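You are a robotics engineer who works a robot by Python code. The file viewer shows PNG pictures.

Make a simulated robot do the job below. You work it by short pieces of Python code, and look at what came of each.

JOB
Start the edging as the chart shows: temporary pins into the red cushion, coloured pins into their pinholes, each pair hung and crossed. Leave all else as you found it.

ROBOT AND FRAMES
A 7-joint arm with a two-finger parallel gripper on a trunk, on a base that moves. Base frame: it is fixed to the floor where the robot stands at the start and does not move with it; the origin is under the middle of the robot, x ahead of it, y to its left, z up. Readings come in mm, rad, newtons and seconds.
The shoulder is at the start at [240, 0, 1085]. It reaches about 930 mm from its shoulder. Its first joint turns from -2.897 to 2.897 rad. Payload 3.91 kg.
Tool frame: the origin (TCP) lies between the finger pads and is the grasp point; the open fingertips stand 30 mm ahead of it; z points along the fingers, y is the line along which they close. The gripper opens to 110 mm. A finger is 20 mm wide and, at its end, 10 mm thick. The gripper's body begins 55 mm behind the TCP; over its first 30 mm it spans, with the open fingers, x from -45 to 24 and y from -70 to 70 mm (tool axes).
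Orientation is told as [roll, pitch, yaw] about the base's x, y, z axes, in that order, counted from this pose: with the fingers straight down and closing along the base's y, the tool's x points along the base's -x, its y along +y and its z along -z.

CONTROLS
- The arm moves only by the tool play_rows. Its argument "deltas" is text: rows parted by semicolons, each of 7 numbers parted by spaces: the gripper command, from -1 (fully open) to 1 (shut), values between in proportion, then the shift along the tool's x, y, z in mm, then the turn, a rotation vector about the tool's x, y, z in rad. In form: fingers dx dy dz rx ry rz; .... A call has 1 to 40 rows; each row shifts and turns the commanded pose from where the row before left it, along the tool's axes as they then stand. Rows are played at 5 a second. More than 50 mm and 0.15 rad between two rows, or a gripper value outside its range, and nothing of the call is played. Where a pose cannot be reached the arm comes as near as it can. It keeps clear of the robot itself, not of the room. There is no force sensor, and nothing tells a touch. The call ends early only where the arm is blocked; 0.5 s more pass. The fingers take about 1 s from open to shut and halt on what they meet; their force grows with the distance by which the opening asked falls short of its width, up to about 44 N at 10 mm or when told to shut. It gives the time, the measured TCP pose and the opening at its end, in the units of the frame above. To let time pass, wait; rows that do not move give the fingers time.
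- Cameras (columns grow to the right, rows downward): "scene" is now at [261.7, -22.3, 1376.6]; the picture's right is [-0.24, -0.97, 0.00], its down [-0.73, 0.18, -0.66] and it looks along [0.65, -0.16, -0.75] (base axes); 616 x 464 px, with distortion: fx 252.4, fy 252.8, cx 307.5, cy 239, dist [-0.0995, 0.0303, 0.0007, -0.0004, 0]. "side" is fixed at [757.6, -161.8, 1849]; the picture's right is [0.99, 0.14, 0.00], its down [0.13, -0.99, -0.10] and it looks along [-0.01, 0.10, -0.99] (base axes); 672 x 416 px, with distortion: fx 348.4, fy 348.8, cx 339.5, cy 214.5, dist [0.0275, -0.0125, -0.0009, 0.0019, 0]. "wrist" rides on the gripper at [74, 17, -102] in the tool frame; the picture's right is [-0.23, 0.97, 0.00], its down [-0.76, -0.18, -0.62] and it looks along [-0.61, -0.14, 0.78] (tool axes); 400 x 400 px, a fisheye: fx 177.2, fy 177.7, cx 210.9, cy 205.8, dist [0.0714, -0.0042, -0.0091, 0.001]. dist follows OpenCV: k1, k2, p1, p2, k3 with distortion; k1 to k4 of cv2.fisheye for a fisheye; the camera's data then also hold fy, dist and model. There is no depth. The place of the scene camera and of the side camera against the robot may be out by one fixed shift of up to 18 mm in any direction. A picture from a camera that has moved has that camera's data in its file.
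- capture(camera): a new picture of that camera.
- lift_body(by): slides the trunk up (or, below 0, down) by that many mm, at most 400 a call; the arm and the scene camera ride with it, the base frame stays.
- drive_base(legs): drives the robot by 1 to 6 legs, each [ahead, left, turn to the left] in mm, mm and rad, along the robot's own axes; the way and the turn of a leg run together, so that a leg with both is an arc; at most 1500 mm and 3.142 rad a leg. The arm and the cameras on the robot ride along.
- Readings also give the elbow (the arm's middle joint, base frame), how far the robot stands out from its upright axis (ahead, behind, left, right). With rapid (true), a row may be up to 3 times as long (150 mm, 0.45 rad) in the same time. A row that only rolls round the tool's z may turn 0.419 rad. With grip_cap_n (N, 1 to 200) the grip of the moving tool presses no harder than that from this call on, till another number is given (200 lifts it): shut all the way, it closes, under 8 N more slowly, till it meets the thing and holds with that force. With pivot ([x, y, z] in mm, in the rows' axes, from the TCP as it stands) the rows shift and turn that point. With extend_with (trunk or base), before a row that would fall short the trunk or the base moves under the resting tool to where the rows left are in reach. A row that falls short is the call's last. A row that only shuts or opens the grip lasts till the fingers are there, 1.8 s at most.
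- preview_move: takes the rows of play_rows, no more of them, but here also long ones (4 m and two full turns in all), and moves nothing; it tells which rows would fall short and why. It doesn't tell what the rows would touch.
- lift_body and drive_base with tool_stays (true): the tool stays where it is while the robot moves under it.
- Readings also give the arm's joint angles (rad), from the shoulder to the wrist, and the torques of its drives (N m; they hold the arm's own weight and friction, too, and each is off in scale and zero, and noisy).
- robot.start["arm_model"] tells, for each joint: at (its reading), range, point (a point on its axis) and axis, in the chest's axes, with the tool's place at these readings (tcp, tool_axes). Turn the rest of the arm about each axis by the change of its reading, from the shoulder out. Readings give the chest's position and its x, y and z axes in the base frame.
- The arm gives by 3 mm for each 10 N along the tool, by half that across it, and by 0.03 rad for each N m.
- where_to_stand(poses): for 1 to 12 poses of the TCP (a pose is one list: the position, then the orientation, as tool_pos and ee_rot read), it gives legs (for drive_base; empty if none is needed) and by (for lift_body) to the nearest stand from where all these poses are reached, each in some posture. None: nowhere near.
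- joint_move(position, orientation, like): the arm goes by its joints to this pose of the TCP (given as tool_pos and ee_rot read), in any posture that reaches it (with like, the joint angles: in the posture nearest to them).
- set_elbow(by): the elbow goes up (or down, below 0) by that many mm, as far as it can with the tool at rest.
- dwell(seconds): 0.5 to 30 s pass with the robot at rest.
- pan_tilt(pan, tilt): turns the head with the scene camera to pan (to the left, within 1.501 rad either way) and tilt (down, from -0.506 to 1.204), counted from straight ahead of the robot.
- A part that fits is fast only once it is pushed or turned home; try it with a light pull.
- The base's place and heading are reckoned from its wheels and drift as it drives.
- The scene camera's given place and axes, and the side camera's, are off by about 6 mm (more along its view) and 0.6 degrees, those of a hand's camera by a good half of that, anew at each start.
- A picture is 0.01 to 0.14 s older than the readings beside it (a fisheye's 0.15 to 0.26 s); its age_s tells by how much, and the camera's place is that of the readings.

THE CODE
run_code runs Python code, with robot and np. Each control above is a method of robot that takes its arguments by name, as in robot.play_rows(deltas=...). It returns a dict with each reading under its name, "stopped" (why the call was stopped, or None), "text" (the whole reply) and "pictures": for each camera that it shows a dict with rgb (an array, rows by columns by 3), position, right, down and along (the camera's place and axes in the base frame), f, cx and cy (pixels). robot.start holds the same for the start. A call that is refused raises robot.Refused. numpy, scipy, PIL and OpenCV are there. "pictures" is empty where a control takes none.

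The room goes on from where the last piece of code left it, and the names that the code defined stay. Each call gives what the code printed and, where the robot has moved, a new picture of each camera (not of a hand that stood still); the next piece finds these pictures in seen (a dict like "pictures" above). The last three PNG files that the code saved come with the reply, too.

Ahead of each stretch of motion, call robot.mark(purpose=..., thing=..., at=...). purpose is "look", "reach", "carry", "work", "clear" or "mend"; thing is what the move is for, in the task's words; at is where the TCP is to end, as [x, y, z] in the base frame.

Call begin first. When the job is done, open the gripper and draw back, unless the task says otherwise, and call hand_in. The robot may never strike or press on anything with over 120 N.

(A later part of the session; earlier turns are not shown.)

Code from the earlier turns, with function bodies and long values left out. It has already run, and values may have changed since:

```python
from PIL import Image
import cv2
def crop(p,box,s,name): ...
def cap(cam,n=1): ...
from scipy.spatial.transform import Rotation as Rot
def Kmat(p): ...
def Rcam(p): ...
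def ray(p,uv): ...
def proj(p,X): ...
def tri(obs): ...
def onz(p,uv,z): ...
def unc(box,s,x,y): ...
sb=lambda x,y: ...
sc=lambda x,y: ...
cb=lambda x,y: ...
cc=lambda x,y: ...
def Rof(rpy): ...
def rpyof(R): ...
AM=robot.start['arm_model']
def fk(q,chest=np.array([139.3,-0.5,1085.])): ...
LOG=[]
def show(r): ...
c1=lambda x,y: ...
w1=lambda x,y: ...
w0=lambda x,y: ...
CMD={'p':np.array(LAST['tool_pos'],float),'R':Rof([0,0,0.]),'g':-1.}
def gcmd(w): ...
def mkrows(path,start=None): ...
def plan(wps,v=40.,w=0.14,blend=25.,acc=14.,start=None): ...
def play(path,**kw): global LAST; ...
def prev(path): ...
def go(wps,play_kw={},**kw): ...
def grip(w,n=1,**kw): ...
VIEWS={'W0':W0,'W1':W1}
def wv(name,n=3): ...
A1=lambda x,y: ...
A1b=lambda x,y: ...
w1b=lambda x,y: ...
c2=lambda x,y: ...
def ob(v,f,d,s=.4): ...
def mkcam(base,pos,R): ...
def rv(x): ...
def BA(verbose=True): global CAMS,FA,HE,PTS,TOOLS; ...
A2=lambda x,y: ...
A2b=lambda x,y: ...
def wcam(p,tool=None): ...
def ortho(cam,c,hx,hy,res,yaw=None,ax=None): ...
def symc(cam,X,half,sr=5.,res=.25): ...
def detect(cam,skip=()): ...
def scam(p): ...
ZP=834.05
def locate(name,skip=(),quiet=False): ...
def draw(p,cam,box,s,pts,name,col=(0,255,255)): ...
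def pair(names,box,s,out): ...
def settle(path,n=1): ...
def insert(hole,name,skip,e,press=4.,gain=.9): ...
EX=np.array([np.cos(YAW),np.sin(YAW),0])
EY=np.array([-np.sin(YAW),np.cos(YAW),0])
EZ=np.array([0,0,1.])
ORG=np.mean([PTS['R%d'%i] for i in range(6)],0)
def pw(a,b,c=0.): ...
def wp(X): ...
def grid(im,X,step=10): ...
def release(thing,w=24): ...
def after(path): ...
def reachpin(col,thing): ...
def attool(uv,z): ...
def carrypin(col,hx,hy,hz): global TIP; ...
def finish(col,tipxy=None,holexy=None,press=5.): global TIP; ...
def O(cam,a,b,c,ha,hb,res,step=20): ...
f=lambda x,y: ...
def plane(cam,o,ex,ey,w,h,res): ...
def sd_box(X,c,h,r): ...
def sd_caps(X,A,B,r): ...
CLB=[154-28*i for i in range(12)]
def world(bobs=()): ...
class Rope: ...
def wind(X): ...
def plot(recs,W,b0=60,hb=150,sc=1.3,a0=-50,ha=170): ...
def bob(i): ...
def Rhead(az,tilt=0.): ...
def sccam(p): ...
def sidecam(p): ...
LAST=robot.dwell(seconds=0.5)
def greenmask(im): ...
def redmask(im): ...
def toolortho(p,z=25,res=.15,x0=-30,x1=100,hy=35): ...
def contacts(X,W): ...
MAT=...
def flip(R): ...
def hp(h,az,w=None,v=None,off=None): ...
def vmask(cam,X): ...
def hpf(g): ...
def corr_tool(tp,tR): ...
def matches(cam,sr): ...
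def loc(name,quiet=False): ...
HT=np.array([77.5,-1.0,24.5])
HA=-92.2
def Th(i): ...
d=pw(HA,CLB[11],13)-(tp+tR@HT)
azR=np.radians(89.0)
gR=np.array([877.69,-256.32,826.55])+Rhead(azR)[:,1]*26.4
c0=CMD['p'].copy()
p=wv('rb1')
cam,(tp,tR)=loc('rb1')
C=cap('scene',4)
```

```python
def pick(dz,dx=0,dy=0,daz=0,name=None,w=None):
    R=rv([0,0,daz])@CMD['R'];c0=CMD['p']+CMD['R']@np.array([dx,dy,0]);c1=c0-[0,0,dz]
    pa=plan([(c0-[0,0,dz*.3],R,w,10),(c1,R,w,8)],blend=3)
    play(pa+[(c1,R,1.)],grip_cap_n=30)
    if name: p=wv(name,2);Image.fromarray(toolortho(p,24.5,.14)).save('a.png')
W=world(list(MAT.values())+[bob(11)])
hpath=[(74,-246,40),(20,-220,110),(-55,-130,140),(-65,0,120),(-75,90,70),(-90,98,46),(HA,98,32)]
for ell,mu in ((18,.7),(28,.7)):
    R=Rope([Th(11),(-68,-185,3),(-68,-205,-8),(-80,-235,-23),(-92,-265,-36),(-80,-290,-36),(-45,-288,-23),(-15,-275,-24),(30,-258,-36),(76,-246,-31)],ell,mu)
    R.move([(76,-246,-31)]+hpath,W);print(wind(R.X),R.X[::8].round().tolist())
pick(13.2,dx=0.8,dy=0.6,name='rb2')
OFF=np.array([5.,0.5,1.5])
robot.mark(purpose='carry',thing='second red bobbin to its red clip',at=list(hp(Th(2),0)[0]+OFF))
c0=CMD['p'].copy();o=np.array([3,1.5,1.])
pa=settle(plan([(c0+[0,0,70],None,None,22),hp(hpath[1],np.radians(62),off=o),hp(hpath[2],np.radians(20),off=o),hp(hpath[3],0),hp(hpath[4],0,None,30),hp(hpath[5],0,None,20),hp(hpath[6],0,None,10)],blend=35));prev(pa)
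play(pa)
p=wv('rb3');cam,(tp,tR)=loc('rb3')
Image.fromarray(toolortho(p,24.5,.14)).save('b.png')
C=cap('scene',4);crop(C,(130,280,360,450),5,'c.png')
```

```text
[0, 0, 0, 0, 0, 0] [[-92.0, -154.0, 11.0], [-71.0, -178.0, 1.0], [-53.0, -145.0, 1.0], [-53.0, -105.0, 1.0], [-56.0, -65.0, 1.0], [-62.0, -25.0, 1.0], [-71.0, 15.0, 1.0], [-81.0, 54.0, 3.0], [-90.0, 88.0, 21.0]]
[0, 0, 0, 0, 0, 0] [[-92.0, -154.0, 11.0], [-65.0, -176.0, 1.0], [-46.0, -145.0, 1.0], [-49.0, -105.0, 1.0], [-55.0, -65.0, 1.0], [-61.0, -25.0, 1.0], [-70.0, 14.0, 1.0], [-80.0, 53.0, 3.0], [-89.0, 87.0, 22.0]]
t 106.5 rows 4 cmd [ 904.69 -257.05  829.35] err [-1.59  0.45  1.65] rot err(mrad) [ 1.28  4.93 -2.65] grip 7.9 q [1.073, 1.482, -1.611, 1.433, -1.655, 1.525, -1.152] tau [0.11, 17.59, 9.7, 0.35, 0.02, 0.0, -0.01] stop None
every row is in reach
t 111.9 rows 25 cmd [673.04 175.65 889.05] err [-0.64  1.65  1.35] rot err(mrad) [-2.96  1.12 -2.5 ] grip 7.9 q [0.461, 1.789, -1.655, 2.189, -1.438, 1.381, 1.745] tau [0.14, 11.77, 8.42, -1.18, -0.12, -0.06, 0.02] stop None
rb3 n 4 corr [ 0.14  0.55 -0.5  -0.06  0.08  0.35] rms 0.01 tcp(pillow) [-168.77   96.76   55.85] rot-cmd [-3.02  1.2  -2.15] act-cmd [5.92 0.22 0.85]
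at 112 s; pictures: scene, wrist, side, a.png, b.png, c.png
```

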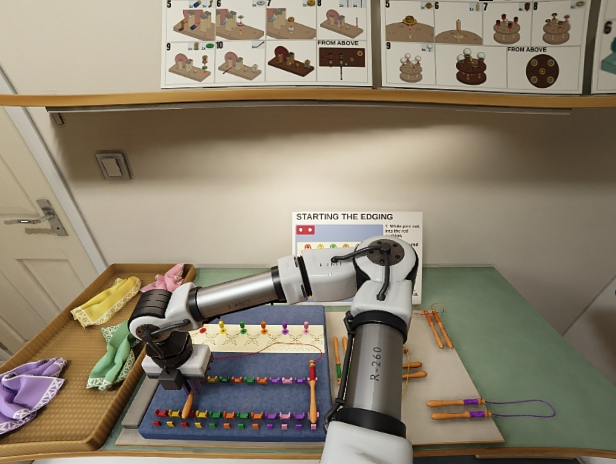

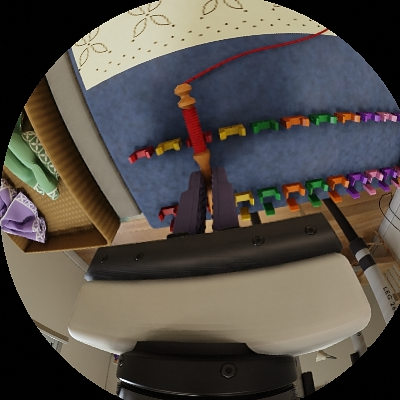

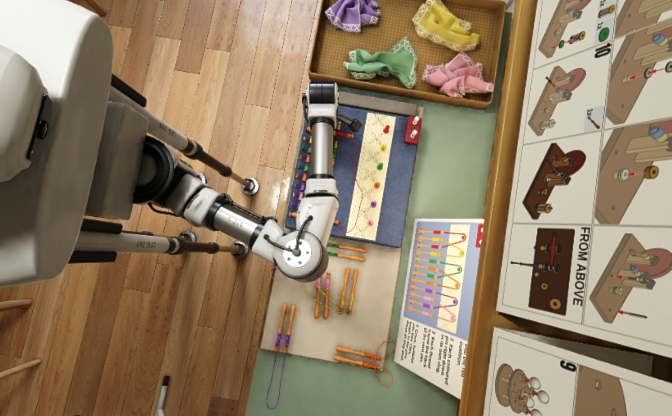

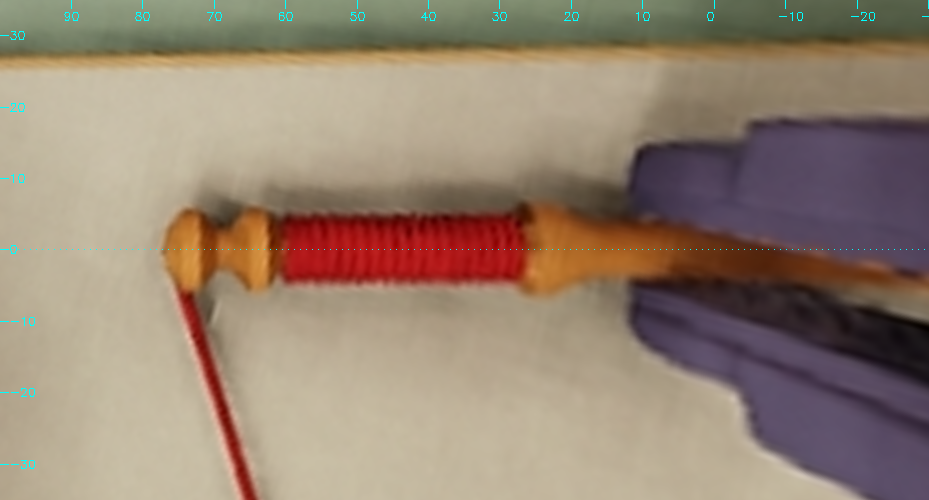

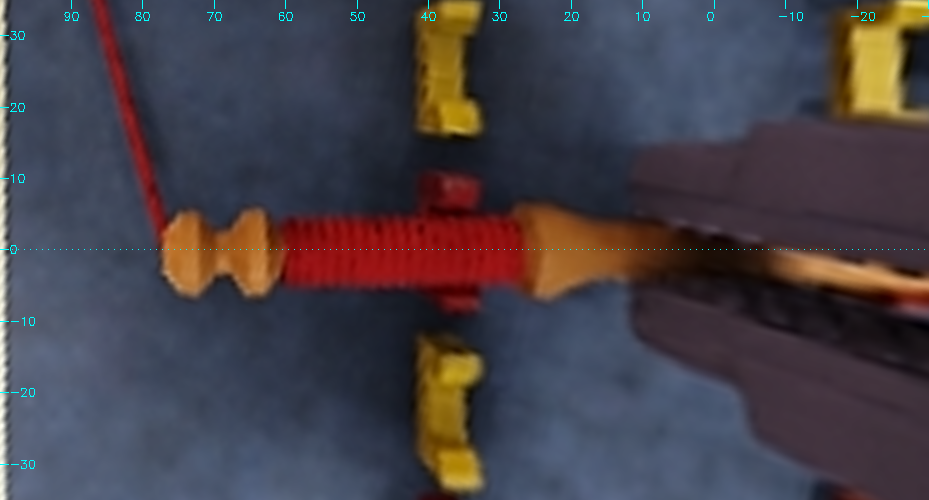

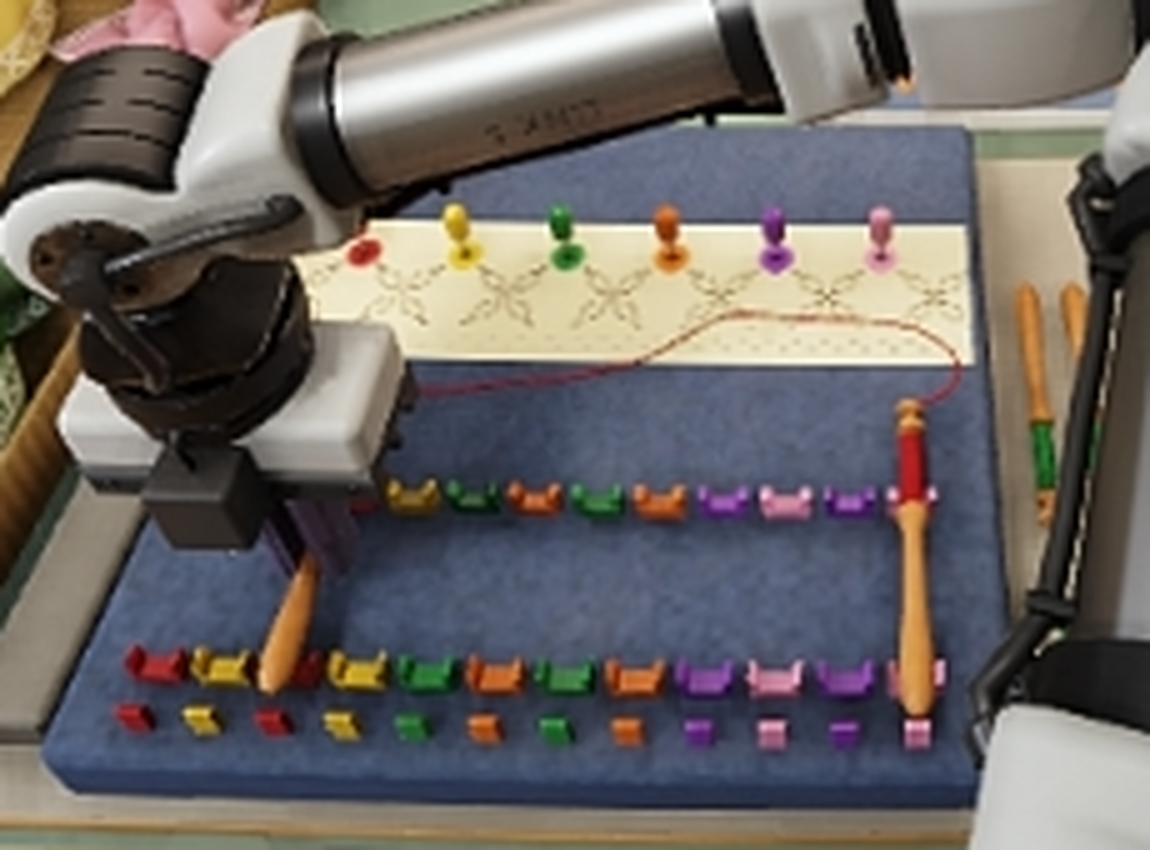

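```python
HT=np.array([77.2,-0.6,25.3]);print('head',wp(tp+tR@HT),'tail',wp(tp+tR@(HT-[134,0,0])))
mid=tp+tR@(HT-[77,0,0]);d=pw(HA-77,CLB[2],13.5)-mid;c0=CMD['p'].copy();print(d)
robot.mark(purpose='work',thing='press the red bobbin into its clip',at=list(c0+d+OFF))
play(settle(plan([(c0+d*[1,1,.35],None,None,10),(c0+d,None,None,6)],blend=3)))
p=wv('rb4');cam,(tp,tR)=loc('rb4');print('head',wp(tp+tR@HT))
i1=toolortho(p,24.5,.14,hy=28)
c0=CMD['p'].copy();play([(c0-[0,0,z],CMD['R'],1.) for z in (2,4,5,5)])
p=wv('rb5');cam,(tp,tR)=loc('rb5');print('head',wp(tp+tR@HT))
Image.fromarray(np.vstack([i1,toolortho(p,24.5,.14,hy=28)])).save('a.png')
```

```text
head [-91.59  97.12  30.46] tail [-225.59   97.4    30.61]
[ -0.58   0.74 -17.05]
t 113.0 rows 5 cmd [672.46 176.39 872.  ] err [0.04 2.71 4.  ] rot err(mrad) [-3.04 -0.88 -2.5 ] grip 7.9 q [0.452, 1.773, -1.688, 2.189, -1.47, 1.363, 1.754] tau [-0.24, 11.01, 6.93, -0.69, 0.18, -0.12, -0.03] stop None
rb4 n 3 corr [-0.79 -0.37 -0.18  0.01  0.08 -0.17] rms 0.01 tcp(pillow) [-169.63   97.61   41.78] rot-cmd [-3.03 -0.8  -2.67] act-cmd [5.67 0.36 3.82]
head [-92.41  97.93  16.55]
t 114.0 rows 4 cmd [672.46 176.39 867.  ] err [-0.06  2.61  8.9 ] rot err(mrad) [-1.12 -2.96 -2.5 ] grip 7.9 q [0.454, 1.772, -1.688, 2.19, -1.475, 1.36, 1.754] tau [-0.9, 7.69, 0.38, 1.7, 0.85, -0.15, 0.06] stop None
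rb5 n 3 corr [-0.78 -0.24  0.07  0.08  0.03 -0.13] rms 0.01 tcp(pillow) [-169.72   97.63   41.93] rot-cmd [-1.05 -2.93 -2.62] act-cmd [5.58 0.39 8.97]
head [-92.44  98.01  16.85]
at 114 s; pictures: scene, wrist, side, a.png
```

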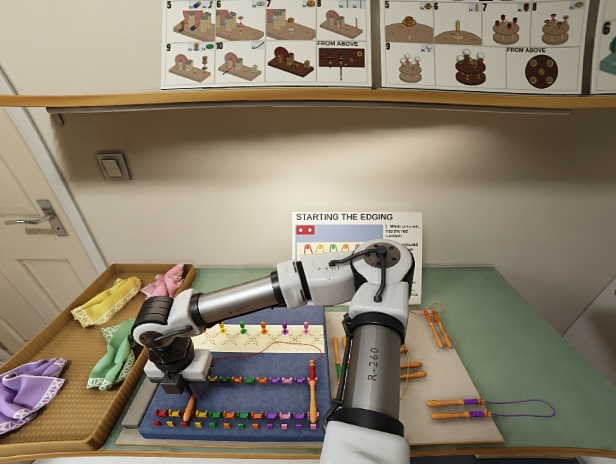

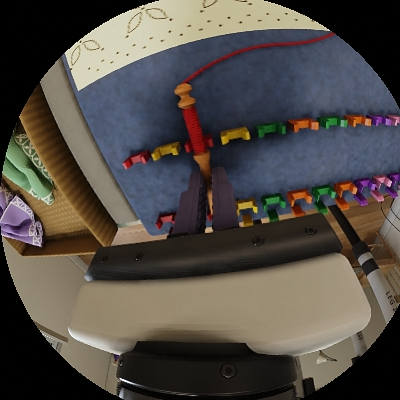

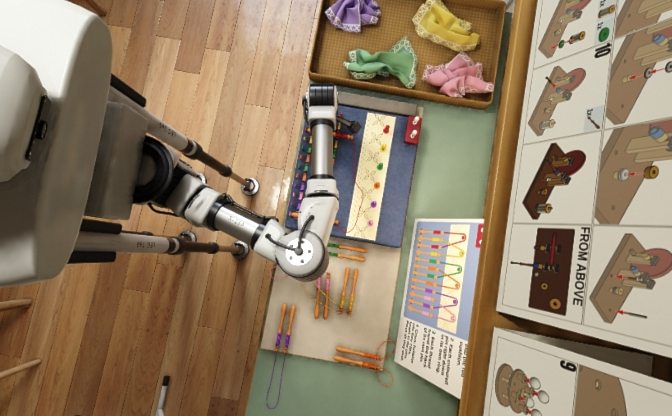

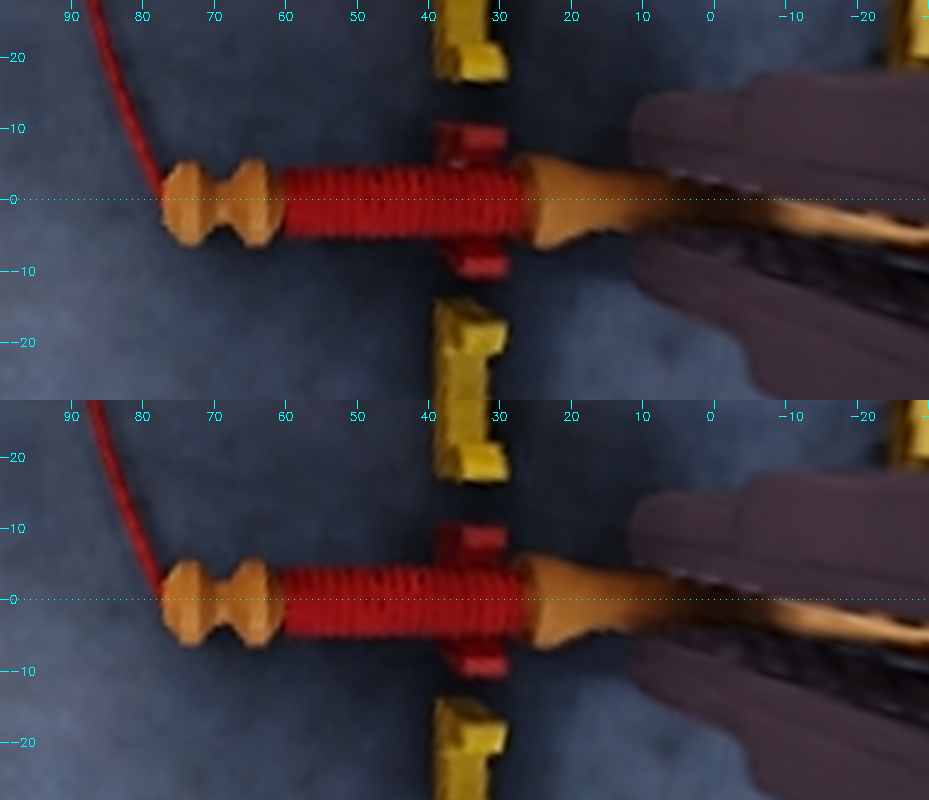

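```python
robot.mark(purpose='work',thing='light pull on the red bobbin to check the clip',at=list(CMD['p']+[0,0,10]+OFF))
c0=CMD['p'].copy();play([(c0+[0,0,z],CMD['R'],1.) for z in (5,9,10.7,10.7,10.7)])
p=wv('rb6');cam,(tp,tR)=loc('rb6');print('head',wp(tp+tR@HT))
Image.fromarray(np.vstack([toolortho(VIEWS[n],24.5,.14,hy=28) for n in('rb5','rb6')])).save('a.png')
C=cap('scene',4);crop(C,(160,380,220,440),14,'c.png')
```

```text
t 115.1 rows 5 cmd [672.46 176.39 877.7 ] err [-1.86  0.01  2.1 ] rot err(mrad) [-5.04 -0.79 -4.5 ] grip 7.9 q [0.457, 1.778, -1.679, 2.196, -1.464, 1.365, 1.759] tau [-0.71, 11.97, 8.16, -0.08, 0.56, 0.04, 0.0] stop None
rb6 n 4 corr [ 0.38  1.59 -0.47  0.47  0.05 -1.01] rms 0.02 tcp(pillow) [-170.33   96.83   45.28] rot-cmd [-4.57 -0.75 -5.51] act-cmd [ 4.94 -0.38  1.63]
head [-93.1   96.89  20.05]
at 115 s; pictures: scene, wrist, side, a.png, c.png
```

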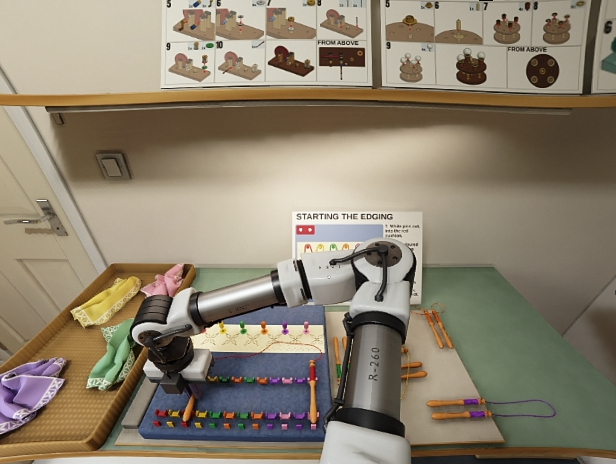

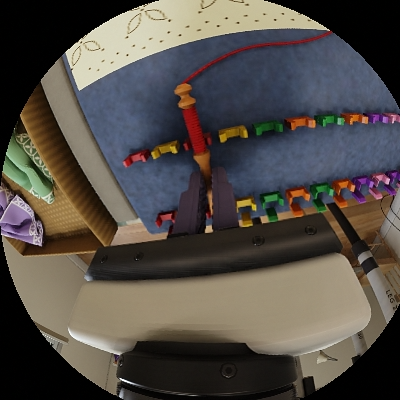

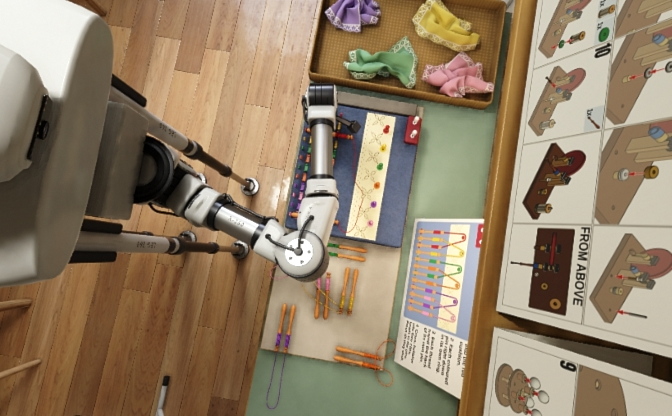

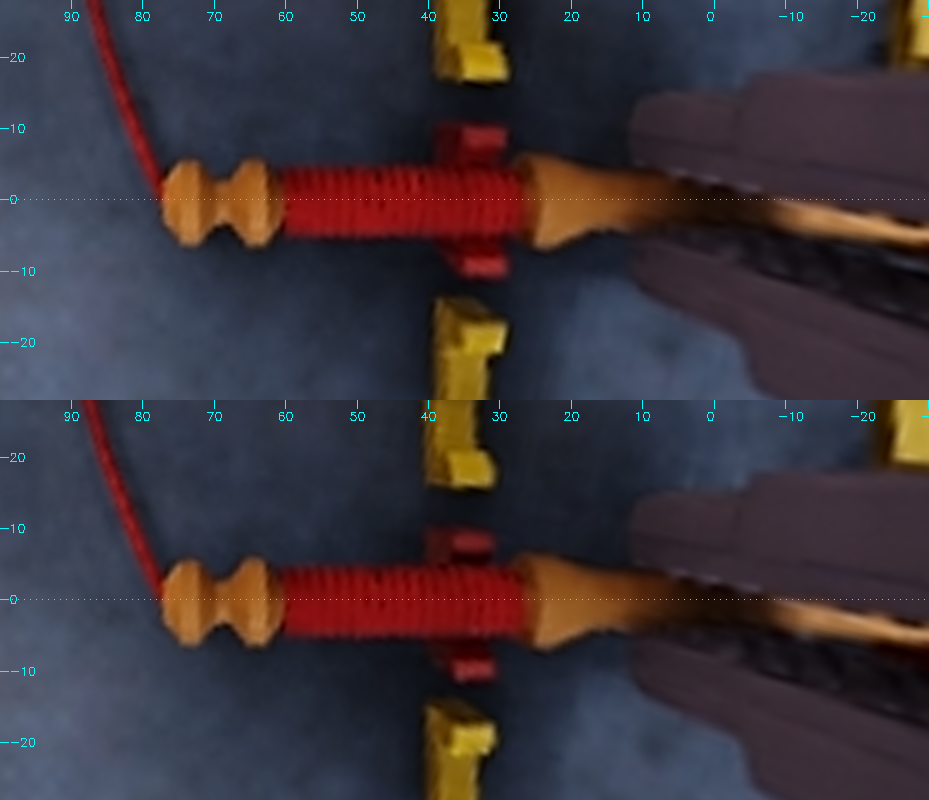

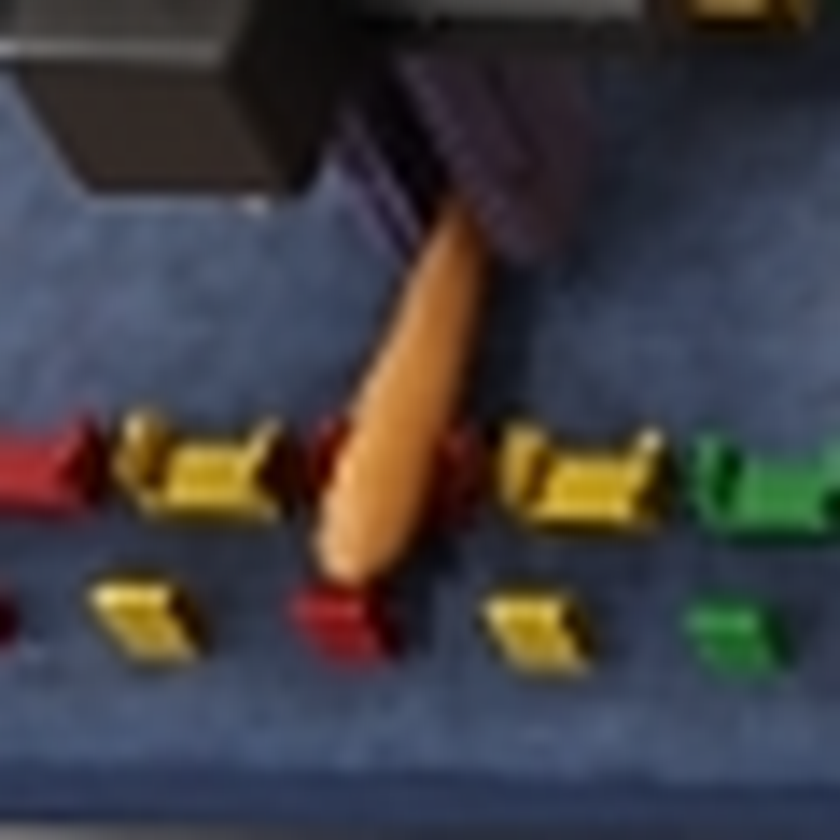

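```python
def jac(q):
    R=np.eye(3);t=np.zeros(3);ax=[];pt=[]
    for i in range(7):
        a=np.array(AM['axis'][i]);a/=np.linalg.norm(a);p=np.array(AM['point'][i]);pt.append(R@p+t);ax.append(R@a)
        Ri=Rot.from_rotvec(a*(q[i]-AM['at'][i])).as_matrix();t=R@(p-Ri@p)+t;R=R@Ri
    e=R@(np.array(AM['tcp'])-[0,0,25])+t
    return np.array([np.cross(a,e-p) for a,p in zip(ax,pt)])/1000
def force(tau,tau0,q):
    return -np.linalg.lstsq(jac(q),np.array(tau)-tau0,rcond=None)[0]
def probe(dz,tau0,name,n=2,d=(0,0)):
    c=CMD['p']+[d[0],d[1],dz];rows,p,R=mkrows([(c,CMD['R'],CMD['g'])]*n)
    global LAST
    LAST=r=robot.play_rows(deltas='; '.join(rows));CMD.update(p=p,R=R);LOG.append((dict(CMD),{k:v for k,v in r.items() if k!='pictures'}))
    wv(name,1);cam,(tp,tR)=loc(name,True)
    print(name,'t',r['time'],'cmd z %.1f'%(p[2]-ZP),'tcp',wp(tp),'read z %.1f'%(r['tool_pos'][2]-ZP),'F',force(r['joint torques'],tau0,r['joint angles']).round(1),r['stopped'])
robot.mark(purpose='work',thing='press the red bobbin home again',at=list(CMD['p']+OFF-[0,0,4]))
c0=CMD['p'].copy();play([(c0+[0,0,z],CMD['R'],1.) for z in (6,11,11)]+[(c0+[0.3,0.5,z],CMD['R'],1.) for z in (6,1,-1,-1)])
TAU0=np.array(LAST['joint torques'])
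for i,dz in enumerate((-1.5,-1.5,-1.5,-2,-3,-3,-3)): probe(dz,TAU0,'rp%d'%i)
Image.fromarray(np.vstack([toolortho(VIEWS[n],24.5,.14,hy=28) for n in('rp0','rp6')])).save('a.png')
```

```text
t 116.8 rows 7 cmd [672.76 176.89 876.7 ] err [ 0.34 -0.19  0.9 ] rot err(mrad) [-2.    0.08 -4.5 ] grip 7.9 q [0.456, 1.777, -1.684, 2.192, -1.464, 1.361, 1.754] tau [-0.26, 12.4, 8.11, -1.06, -0.02, 0.24, 0.0] stop None
rp0 t 117.3 cmd z 41.2 tcp [-170.24   97.09   42.87] read z 43.2 F [2.7 0.5 0.6] None
rp1 t 118.0 cmd z 39.7 tcp [-169.65   97.27   42.58] read z 42.4 F [ 2.2 -1.6  6.8] None
rp2 t 118.5 cmd z 38.2 tcp [-169.07   97.37   42.06] read z 42.1 F [ 2.3 -2.  12.3] None
rp3 t 119.0 cmd z 36.2 tcp [-169.12   97.36   42.03] read z 42.1 F [ 4.1  0.7 15.5] None
rp4 t 119.5 cmd z 33.2 tcp [-169.05   97.39   42.39] read z 42.1 F [ 2.1  0.4 20.7] None
rp5 t 120.1 cmd z 30.2 tcp [-169.21   97.38   41.08] read z 41.6 F [ 3.9  0.1 23.3] None
rp6 t 120.7 cmd z 27.2 tcp [-169.55   97.34   38.29] read z 38.7 F [ 3.6 -1.1 24.6] None
at 121 s; pictures: scene, wrist, side, a.png
```

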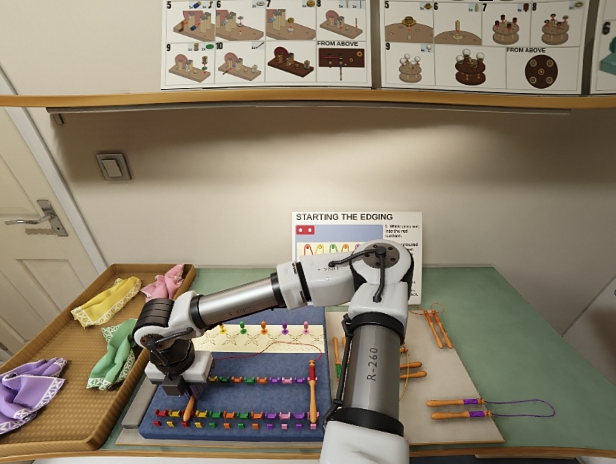

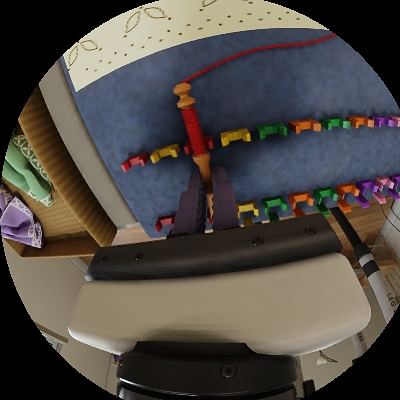

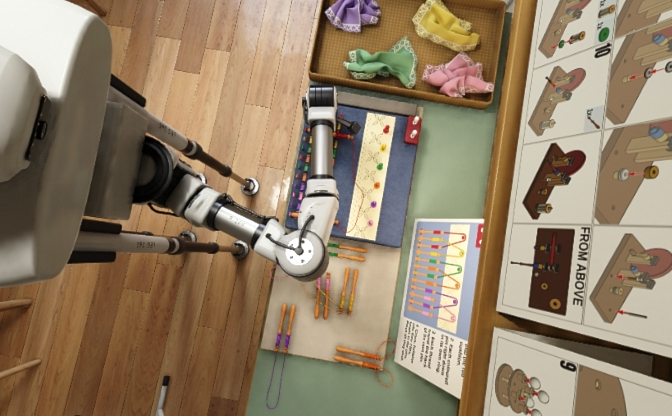

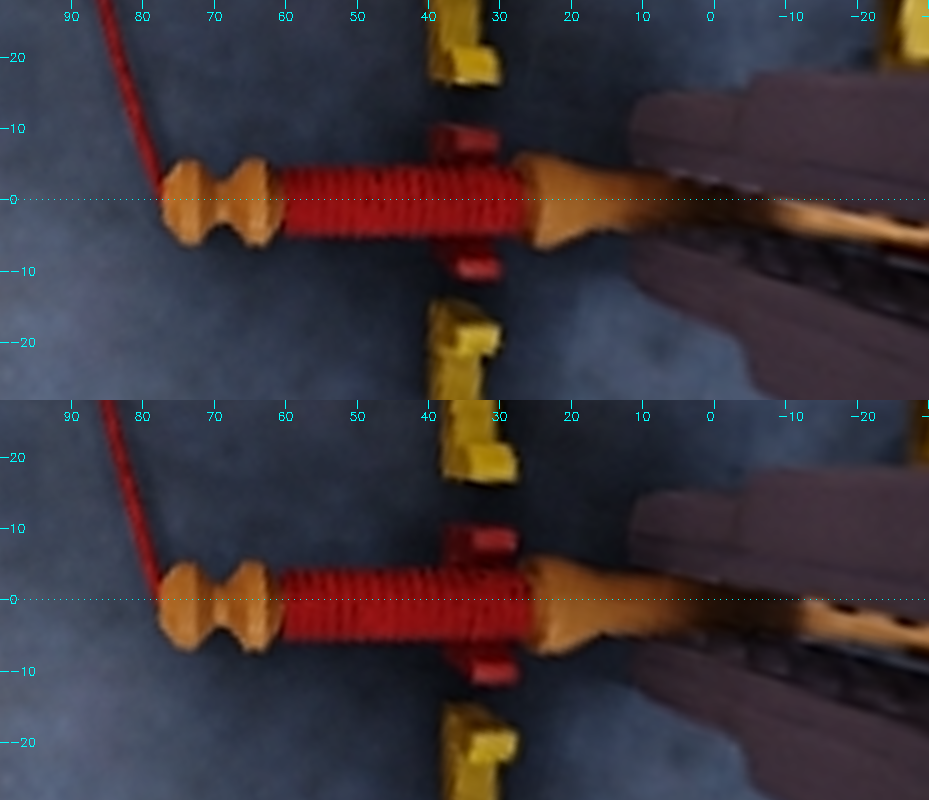

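```python
robot.mark(purpose='work',thing='light pull on the red bobbin to check the clip',at=list(CMD['p']+OFF+[0,0,10]))
probe(7.5,TAU0,'rq0',3)
for i in range(1,5): probe(.8,TAU0,'rq%d'%i)
```

```text
rq0 t 121.4 cmd z 34.7 tcp [-169.6    97.49   37.3 ] read z 38.6 F [2.7 0.9 2.6] None
rq1 t 121.9 cmd z 35.5 tcp [-169.6   97.5   37.3] read z 38.6 F [2.4 1.6 0.1] None
rq2 t 122.4 cmd z 36.3 tcp [-170.18   95.95   37.25] read z 37.2 F [ 0.2  1.7 -0.9] None
rq3 t 122.9 cmd z 37.1 tcp [-169.02   97.2    39.55] read z 39.6 F [-0.1  2.8 -0.9] None
rq4 t 123.5 cmd z 37.9 tcp [-170.61   96.8    39.17] read z 40.1 F [-0.1  2.7 -0.6] None
at 124 s; pictures: scene, wrist, side
```

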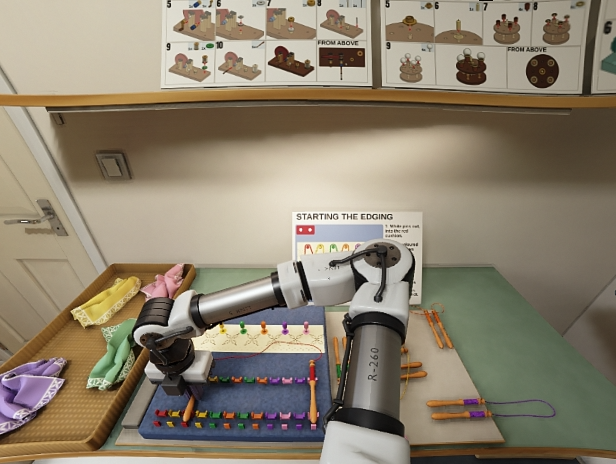

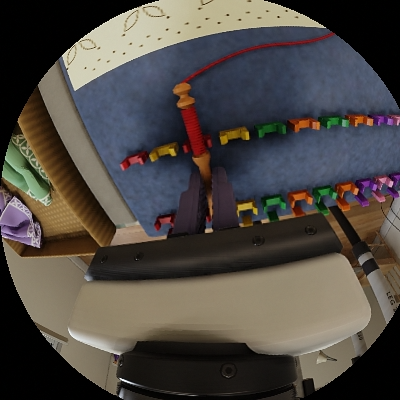

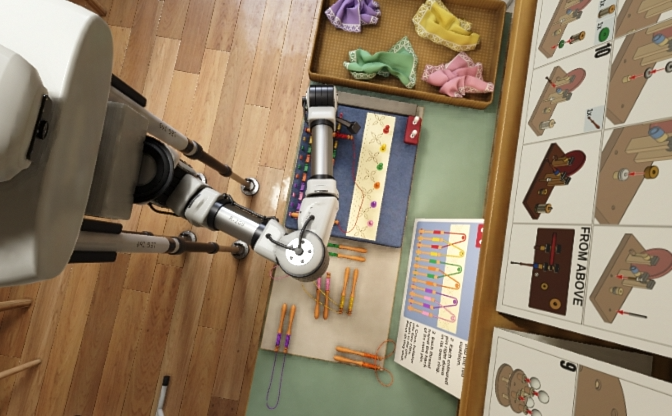

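```python
robot.mark(purpose='work',thing='seat the red bobbin in its clip',at=list(CMD['p']+OFF-[0,0,3]))
probe(-4,TAU0,'rs0',3,d=(0.3,0.6))
p=wv('rs1',6);C3=cap('scene',12);S3=cap('side',8)
crop(C3,(150,370,340,440),7.5,'a.png')
crop(p,(230,90,400,230),8,'b.png')
crop(p,(100,120,260,240),8,'c.png')
```

```text
rs0 t 124.2 cmd z 33.9 tcp [-170.97   95.82   37.45] read z 37.5 F [-0.2  1.3  3.6] None
at 124 s; pictures: scene, wrist, side, a.png, b.png, c.png
```

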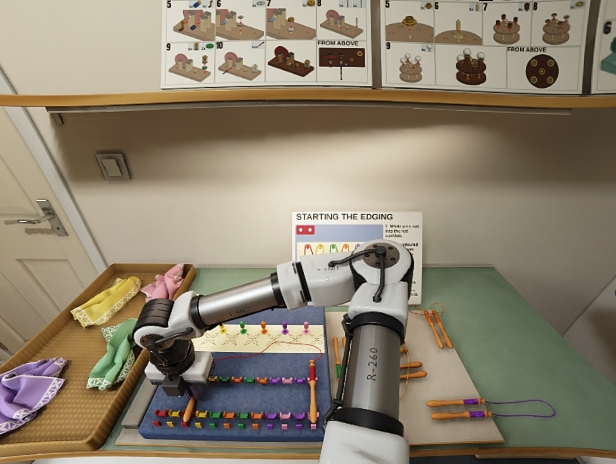

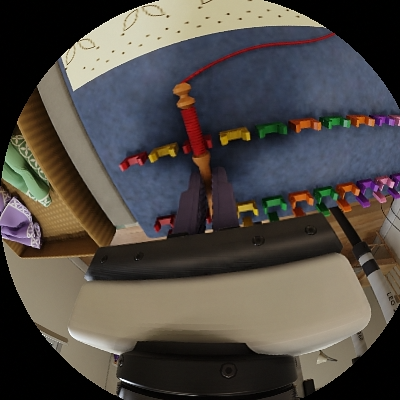

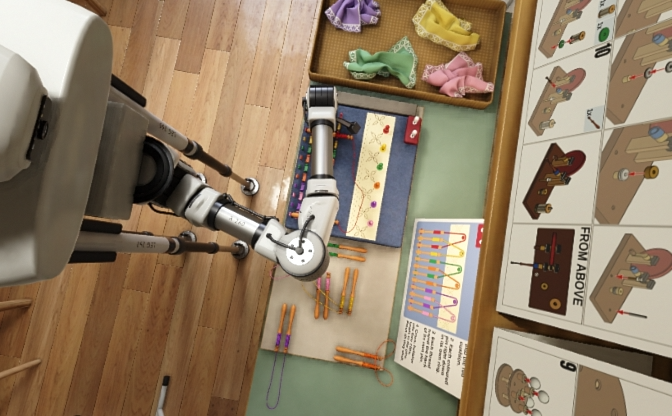

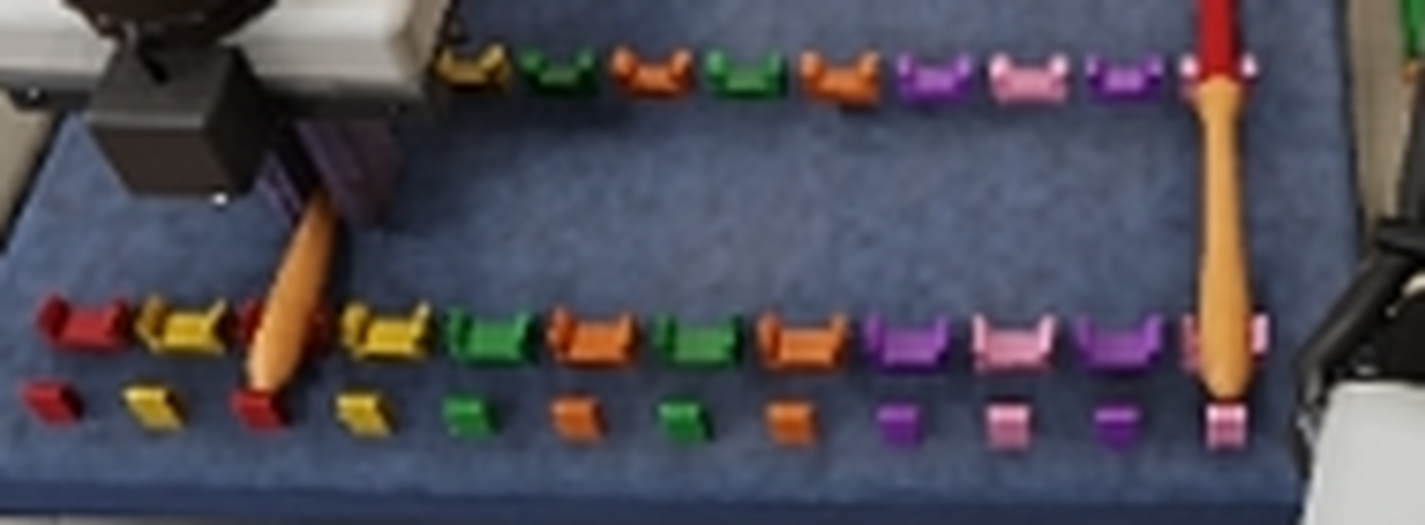

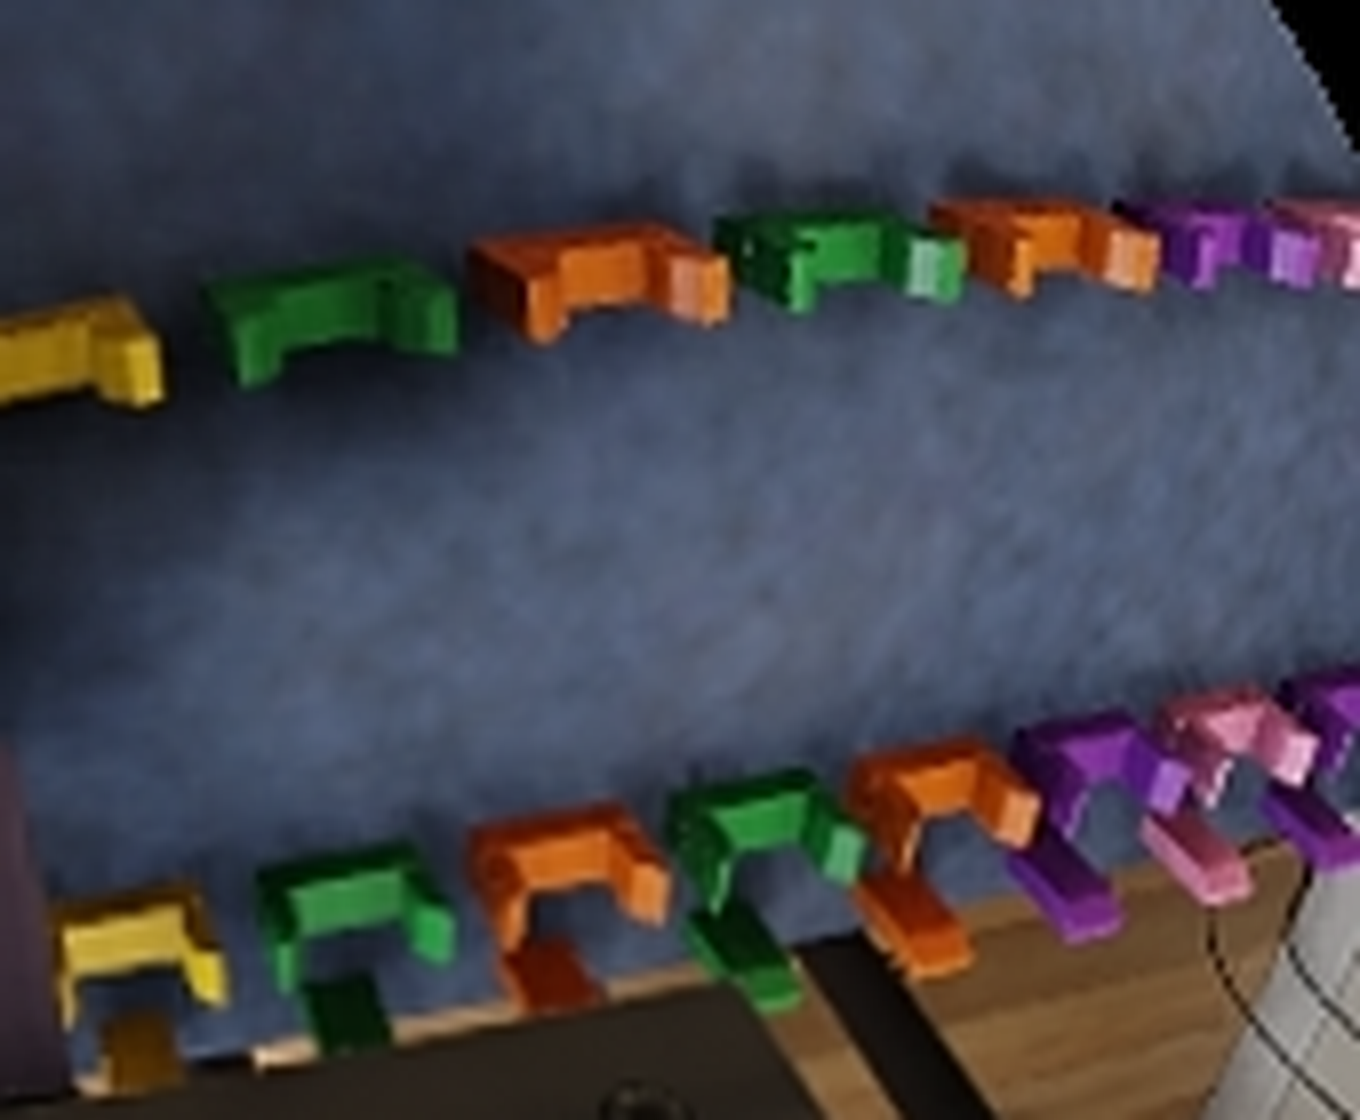

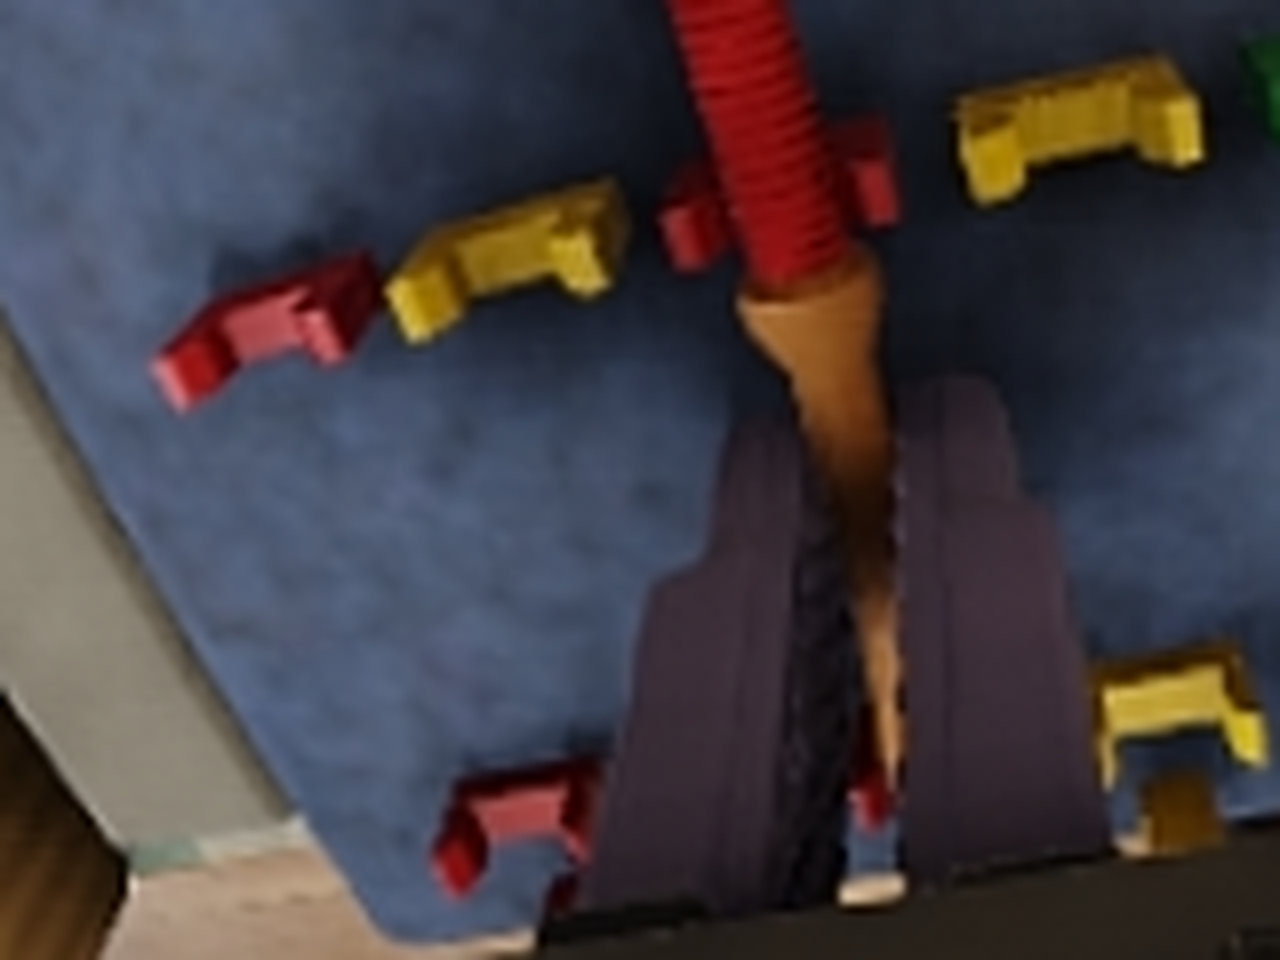

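```python
# cloth mosaic
def clothimg(c):
    im,X=ortho(c,pw(-135,0,0),70,190,.5);m,uv=vmask(c,X);f=im.astype(np.float32)
    blue=((f[...,2]>f[...,0]*1.08)&(f[...,2]>f[...,1])&(f[...,1]>f[...,0]*1.03)&m).astype(np.uint8)
    blue=cv2.erode(cv2.morphologyEx(blue,cv2.MORPH_CLOSE,np.ones((2,2))),np.ones((9,9))).astype(np.float32)
    g=np.log(f.mean(2)+2);nb=lambda s:cv2.GaussianBlur(g*blue,(0,0),s)/(cv2.GaussianBlur(blue,(0,0),s)+1e-3)
    return np.clip(nb(1.5)-nb(6),-.06,.06)*blue,blue,X
acc=0;ws=0
for n in ['a1','a2','b1','pink2','pink2i','purple2','purple2i','orange2','orange2i','green2','green2i','yellow2','yellow2i','red2','red2i','ra6','rb3']:
    c=CAMS[n] if n in CAMS else VIEWS[n]['cam'];g,bl,CLX=clothimg(c);w=bl*(150/np.linalg.norm(CLX-c['position'],axis=2))**6
    acc=acc+g*w;ws=ws+w
CLM=(acc/np.maximum(ws,1e-6)).astype(np.float32);CLW=ws>1e-3
Image.fromarray(np.clip(128+CLM*2500,0,255).astype(np.uint8)).resize((1522,562)).save('a.png')
_m0=matches
def matches(cam,sr):
    out=[m+(.15,) for m in _m0(cam,sr)];g,bl,X=clothimg(cam);n=int(min(sr,4)/.5);h=20
    for a in (-82,-100,-115,-165,-187):
        for b in range(170,-171,-20):
            i=int((-65-a)/.5);j=int((190-b)/.5)
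            if i-h-n<0 or j-h-n<0 or j+h+n+1>g.shape[1] or i+h+n+1>g.shape[0]: continue
            if bl[i-h:i+h,j-h:j+h].mean()<.85 or CLW[i-h:i+h,j-h:j+h].mean()<.9: continue
            r=cv2.matchTemplate(g[i-h-n:i+h+n+1,j-h-n:j+h+n+1].astype(np.float32),CLM[i-h:i+h+1,j-h:j+h+1],cv2.TM_CCOEFF_NORMED);u,v=np.unravel_index(r.argmax(),r.shape)
            if r[u,v]<.6 or not(0<u<2*n and 0<v<2*n): continue
            du=.5*(r[u-1,v]-r[u+1,v])/(r[u-1,v]-2*r[u,v]+r[u+1,v]);dv=.5*(r[u,v-1]-r[u,v+1])/(r[u,v-1]-2*r[u,v]+r[u,v+1])
            out.append((CLX[i,j],proj(cam,X[i,j]+(X[1,0]-X[0,0])*(u+du-n)+(X[0,1]-X[0,0])*(v+dv-n)),r[u,v],.3))
    return out
for n in ['rb4','rb5','rb6','rp0','rp2','rp4','rp6','rq0','rq1','rq2','rq3','rq4','rs0','rs1','ra7','ra8']: loc(n)
def section(cam,a,b0,hb=45,res=.08,z1=26):
    bs=np.arange(b0+hb,b0-hb,-res);zs=np.arange(z1,-3,-res);X=ORG+a*EX+bs[None,:,None]*EY+zs[:,None,None]*EZ
    uv=proj(cam,X.reshape(-1,3)).reshape(*X.shape[:2],2).astype(np.float32);im=cv2.remap(cam['rgb'],uv[...,0],uv[...,1],cv2.INTER_CUBIC)
    for z in range(0,z1,2):
        i=int((z1-z)/res);im[i,::10]=(255,255,255);cv2.putText(im,str(z),(2,i+4),0,.4,(0,255,255),1)
    for b in range(int((b0-hb)/10+1)*10,int(b0+hb),10): cv2.putText(im,'|%d'%b,(int((b0+hb-b)/res)-2,12),0,.4,(0,255,255),1)
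    return im
c=VIEWS['rs1']['cam']
Image.fromarray(np.vstack([section(c,-207.5,28),section(c,-135.2,28),section(VIEWS['red2']['cam'],-135.2,126),section(c,-227.5,-10)])).save('b.png')
```

```text
rb4 n 42 corr [-0.81 -0.34  0.05 -0.19  0.42 -0.2 ] rms 0.08 tcp(pillow) [-169.65   97.63   42.  ] rot-cmd [-3.23 -0.46 -2.69] act-cmd [5.66 0.39 4.05]
rb5 n 42 corr [-0.72 -0.35  0.1   1.56  0.46  0.73] rms 0.08 tcp(pillow) [-169.66   97.52   41.96] rot-cmd [ 0.43 -2.5  -1.77] act-cmd [5.64 0.28 9.01]
rb6 n 43 corr [ 0.39  1.37 -0.75  3.79 -1.4  -0.15] rms 0.08 tcp(pillow) [-170.32   96.61   45.01] rot-cmd [-1.25 -2.19 -4.65] act-cmd [ 4.95 -0.61  1.35]
rp0 n 41 corr [-1.87  1.44  0.17 -0.17  3.25  0.76] rms 0.08 tcp(pillow) [-170.09   97.09   43.33] rot-cmd [-2.26  1.33 -3.73] act-cmd [ 4.89 -0.63  2.18]
rp2 n 43 corr [-0.94 -0.67  0.2  -0.46  0.68 -2.35] rms 0.08 tcp(pillow) [-169.08   97.53   42.27] rot-cmd [-1.63 -3.27 -3.85] act-cmd [ 5.92 -0.24  4.11]
rp4 n 43 corr [-0.89 -0.64  0.18  1.07 -1.4  -1.97] rms 0.08 tcp(pillow) [-169.12   97.46   42.25] rot-cmd [ 0.91 -5.39 -3.47] act-cmd [ 5.88 -0.31  9.09]
rp6 n 41 corr [-1.84  0.92 -0.35  0.71 -0.5  -1.95] rms 0.08 tcp(pillow) [-169.58   97.4    38.32] rot-cmd [ 2.46 -6.58 -3.45] act-cmd [ 5.42 -0.34 11.16]
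rq0 n 41 corr [-1.84  0.96 -1.15  0.06  0.02  0.78] rms 0.09 tcp(pillow) [-169.57   97.44   37.41] rot-cmd [ 0.98 -2.02 -2.71] act-cmd [ 5.42 -0.31  2.75]
rq1 n 41 corr [-1.86  0.96 -1.19 -0.23 -0.32  1.13] rms 0.09 tcp(pillow) [-169.6    97.44   37.37] rot-cmd [ 0.69 -2.37 -2.37] act-cmd [ 5.4  -0.31  1.92]
rq2 n 41 corr [-0.23  1.06  0.23  0.46 -1.2   0.42] rms 0.08 tcp(pillow) [-170.45   97.     37.48] rot-cmd [-0.54 -1.16 -3.08] act-cmd [ 4.53 -0.71  1.23]
rq3 n 41 corr [-1.53 -0.15 -1.49  2.92 -1.95 -1.23] rms 0.09 tcp(pillow) [-170.55   96.99   38.05] rot-cmd [-1.    0.21 -2.72] act-cmd [ 4.43 -0.72  1.  ]
rq4 n 41 corr [-1.88  1.9  -1.22  3.09 -1.57 -1.62] rms 0.09 tcp(pillow) [-170.59   96.84   38.83] rot-cmd [-0.83  0.6  -3.12] act-cmd [ 4.38 -0.87  0.98]
rs0 n 40 corr [ 0.27  1.21 -0.47  2.5  -2.25 -1.62] rms 0.09 tcp(pillow) [-170.75   97.05   36.98] rot-cmd [-1.46 -1.09 -3.12] act-cmd [ 3.93 -1.25  3.13]
rs1 n 40 corr [ 0.28  1.21 -0.47  2.61 -2.23 -1.64] rms 0.08 tcp(pillow) [-170.74   97.04   36.98] rot-cmd [-1.34 -1.07 -3.13] act-cmd [ 3.94 -1.26  3.13]
ra7 n 62 corr [ 0.57  0.34 -0.5   0.4   0.33  0.42] rms 0.1 tcp(pillow) [-168.5  -154.61   40.34] rot-cmd [0.58 5.32 3.92] act-cmd [5.95 0.94 4.61]
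ra8 n 68 corr [ 0.81  1.13 -3.21  2.05  1.    0.62] rms 0.08 tcp(pillow) [-168.63 -155.53   57.53] rot-cmd [2.16 3.99 4.12] act-cmd [ 5.78  0.02 -0.2 ]
at 124 s; pictures: a.png, b.png
```

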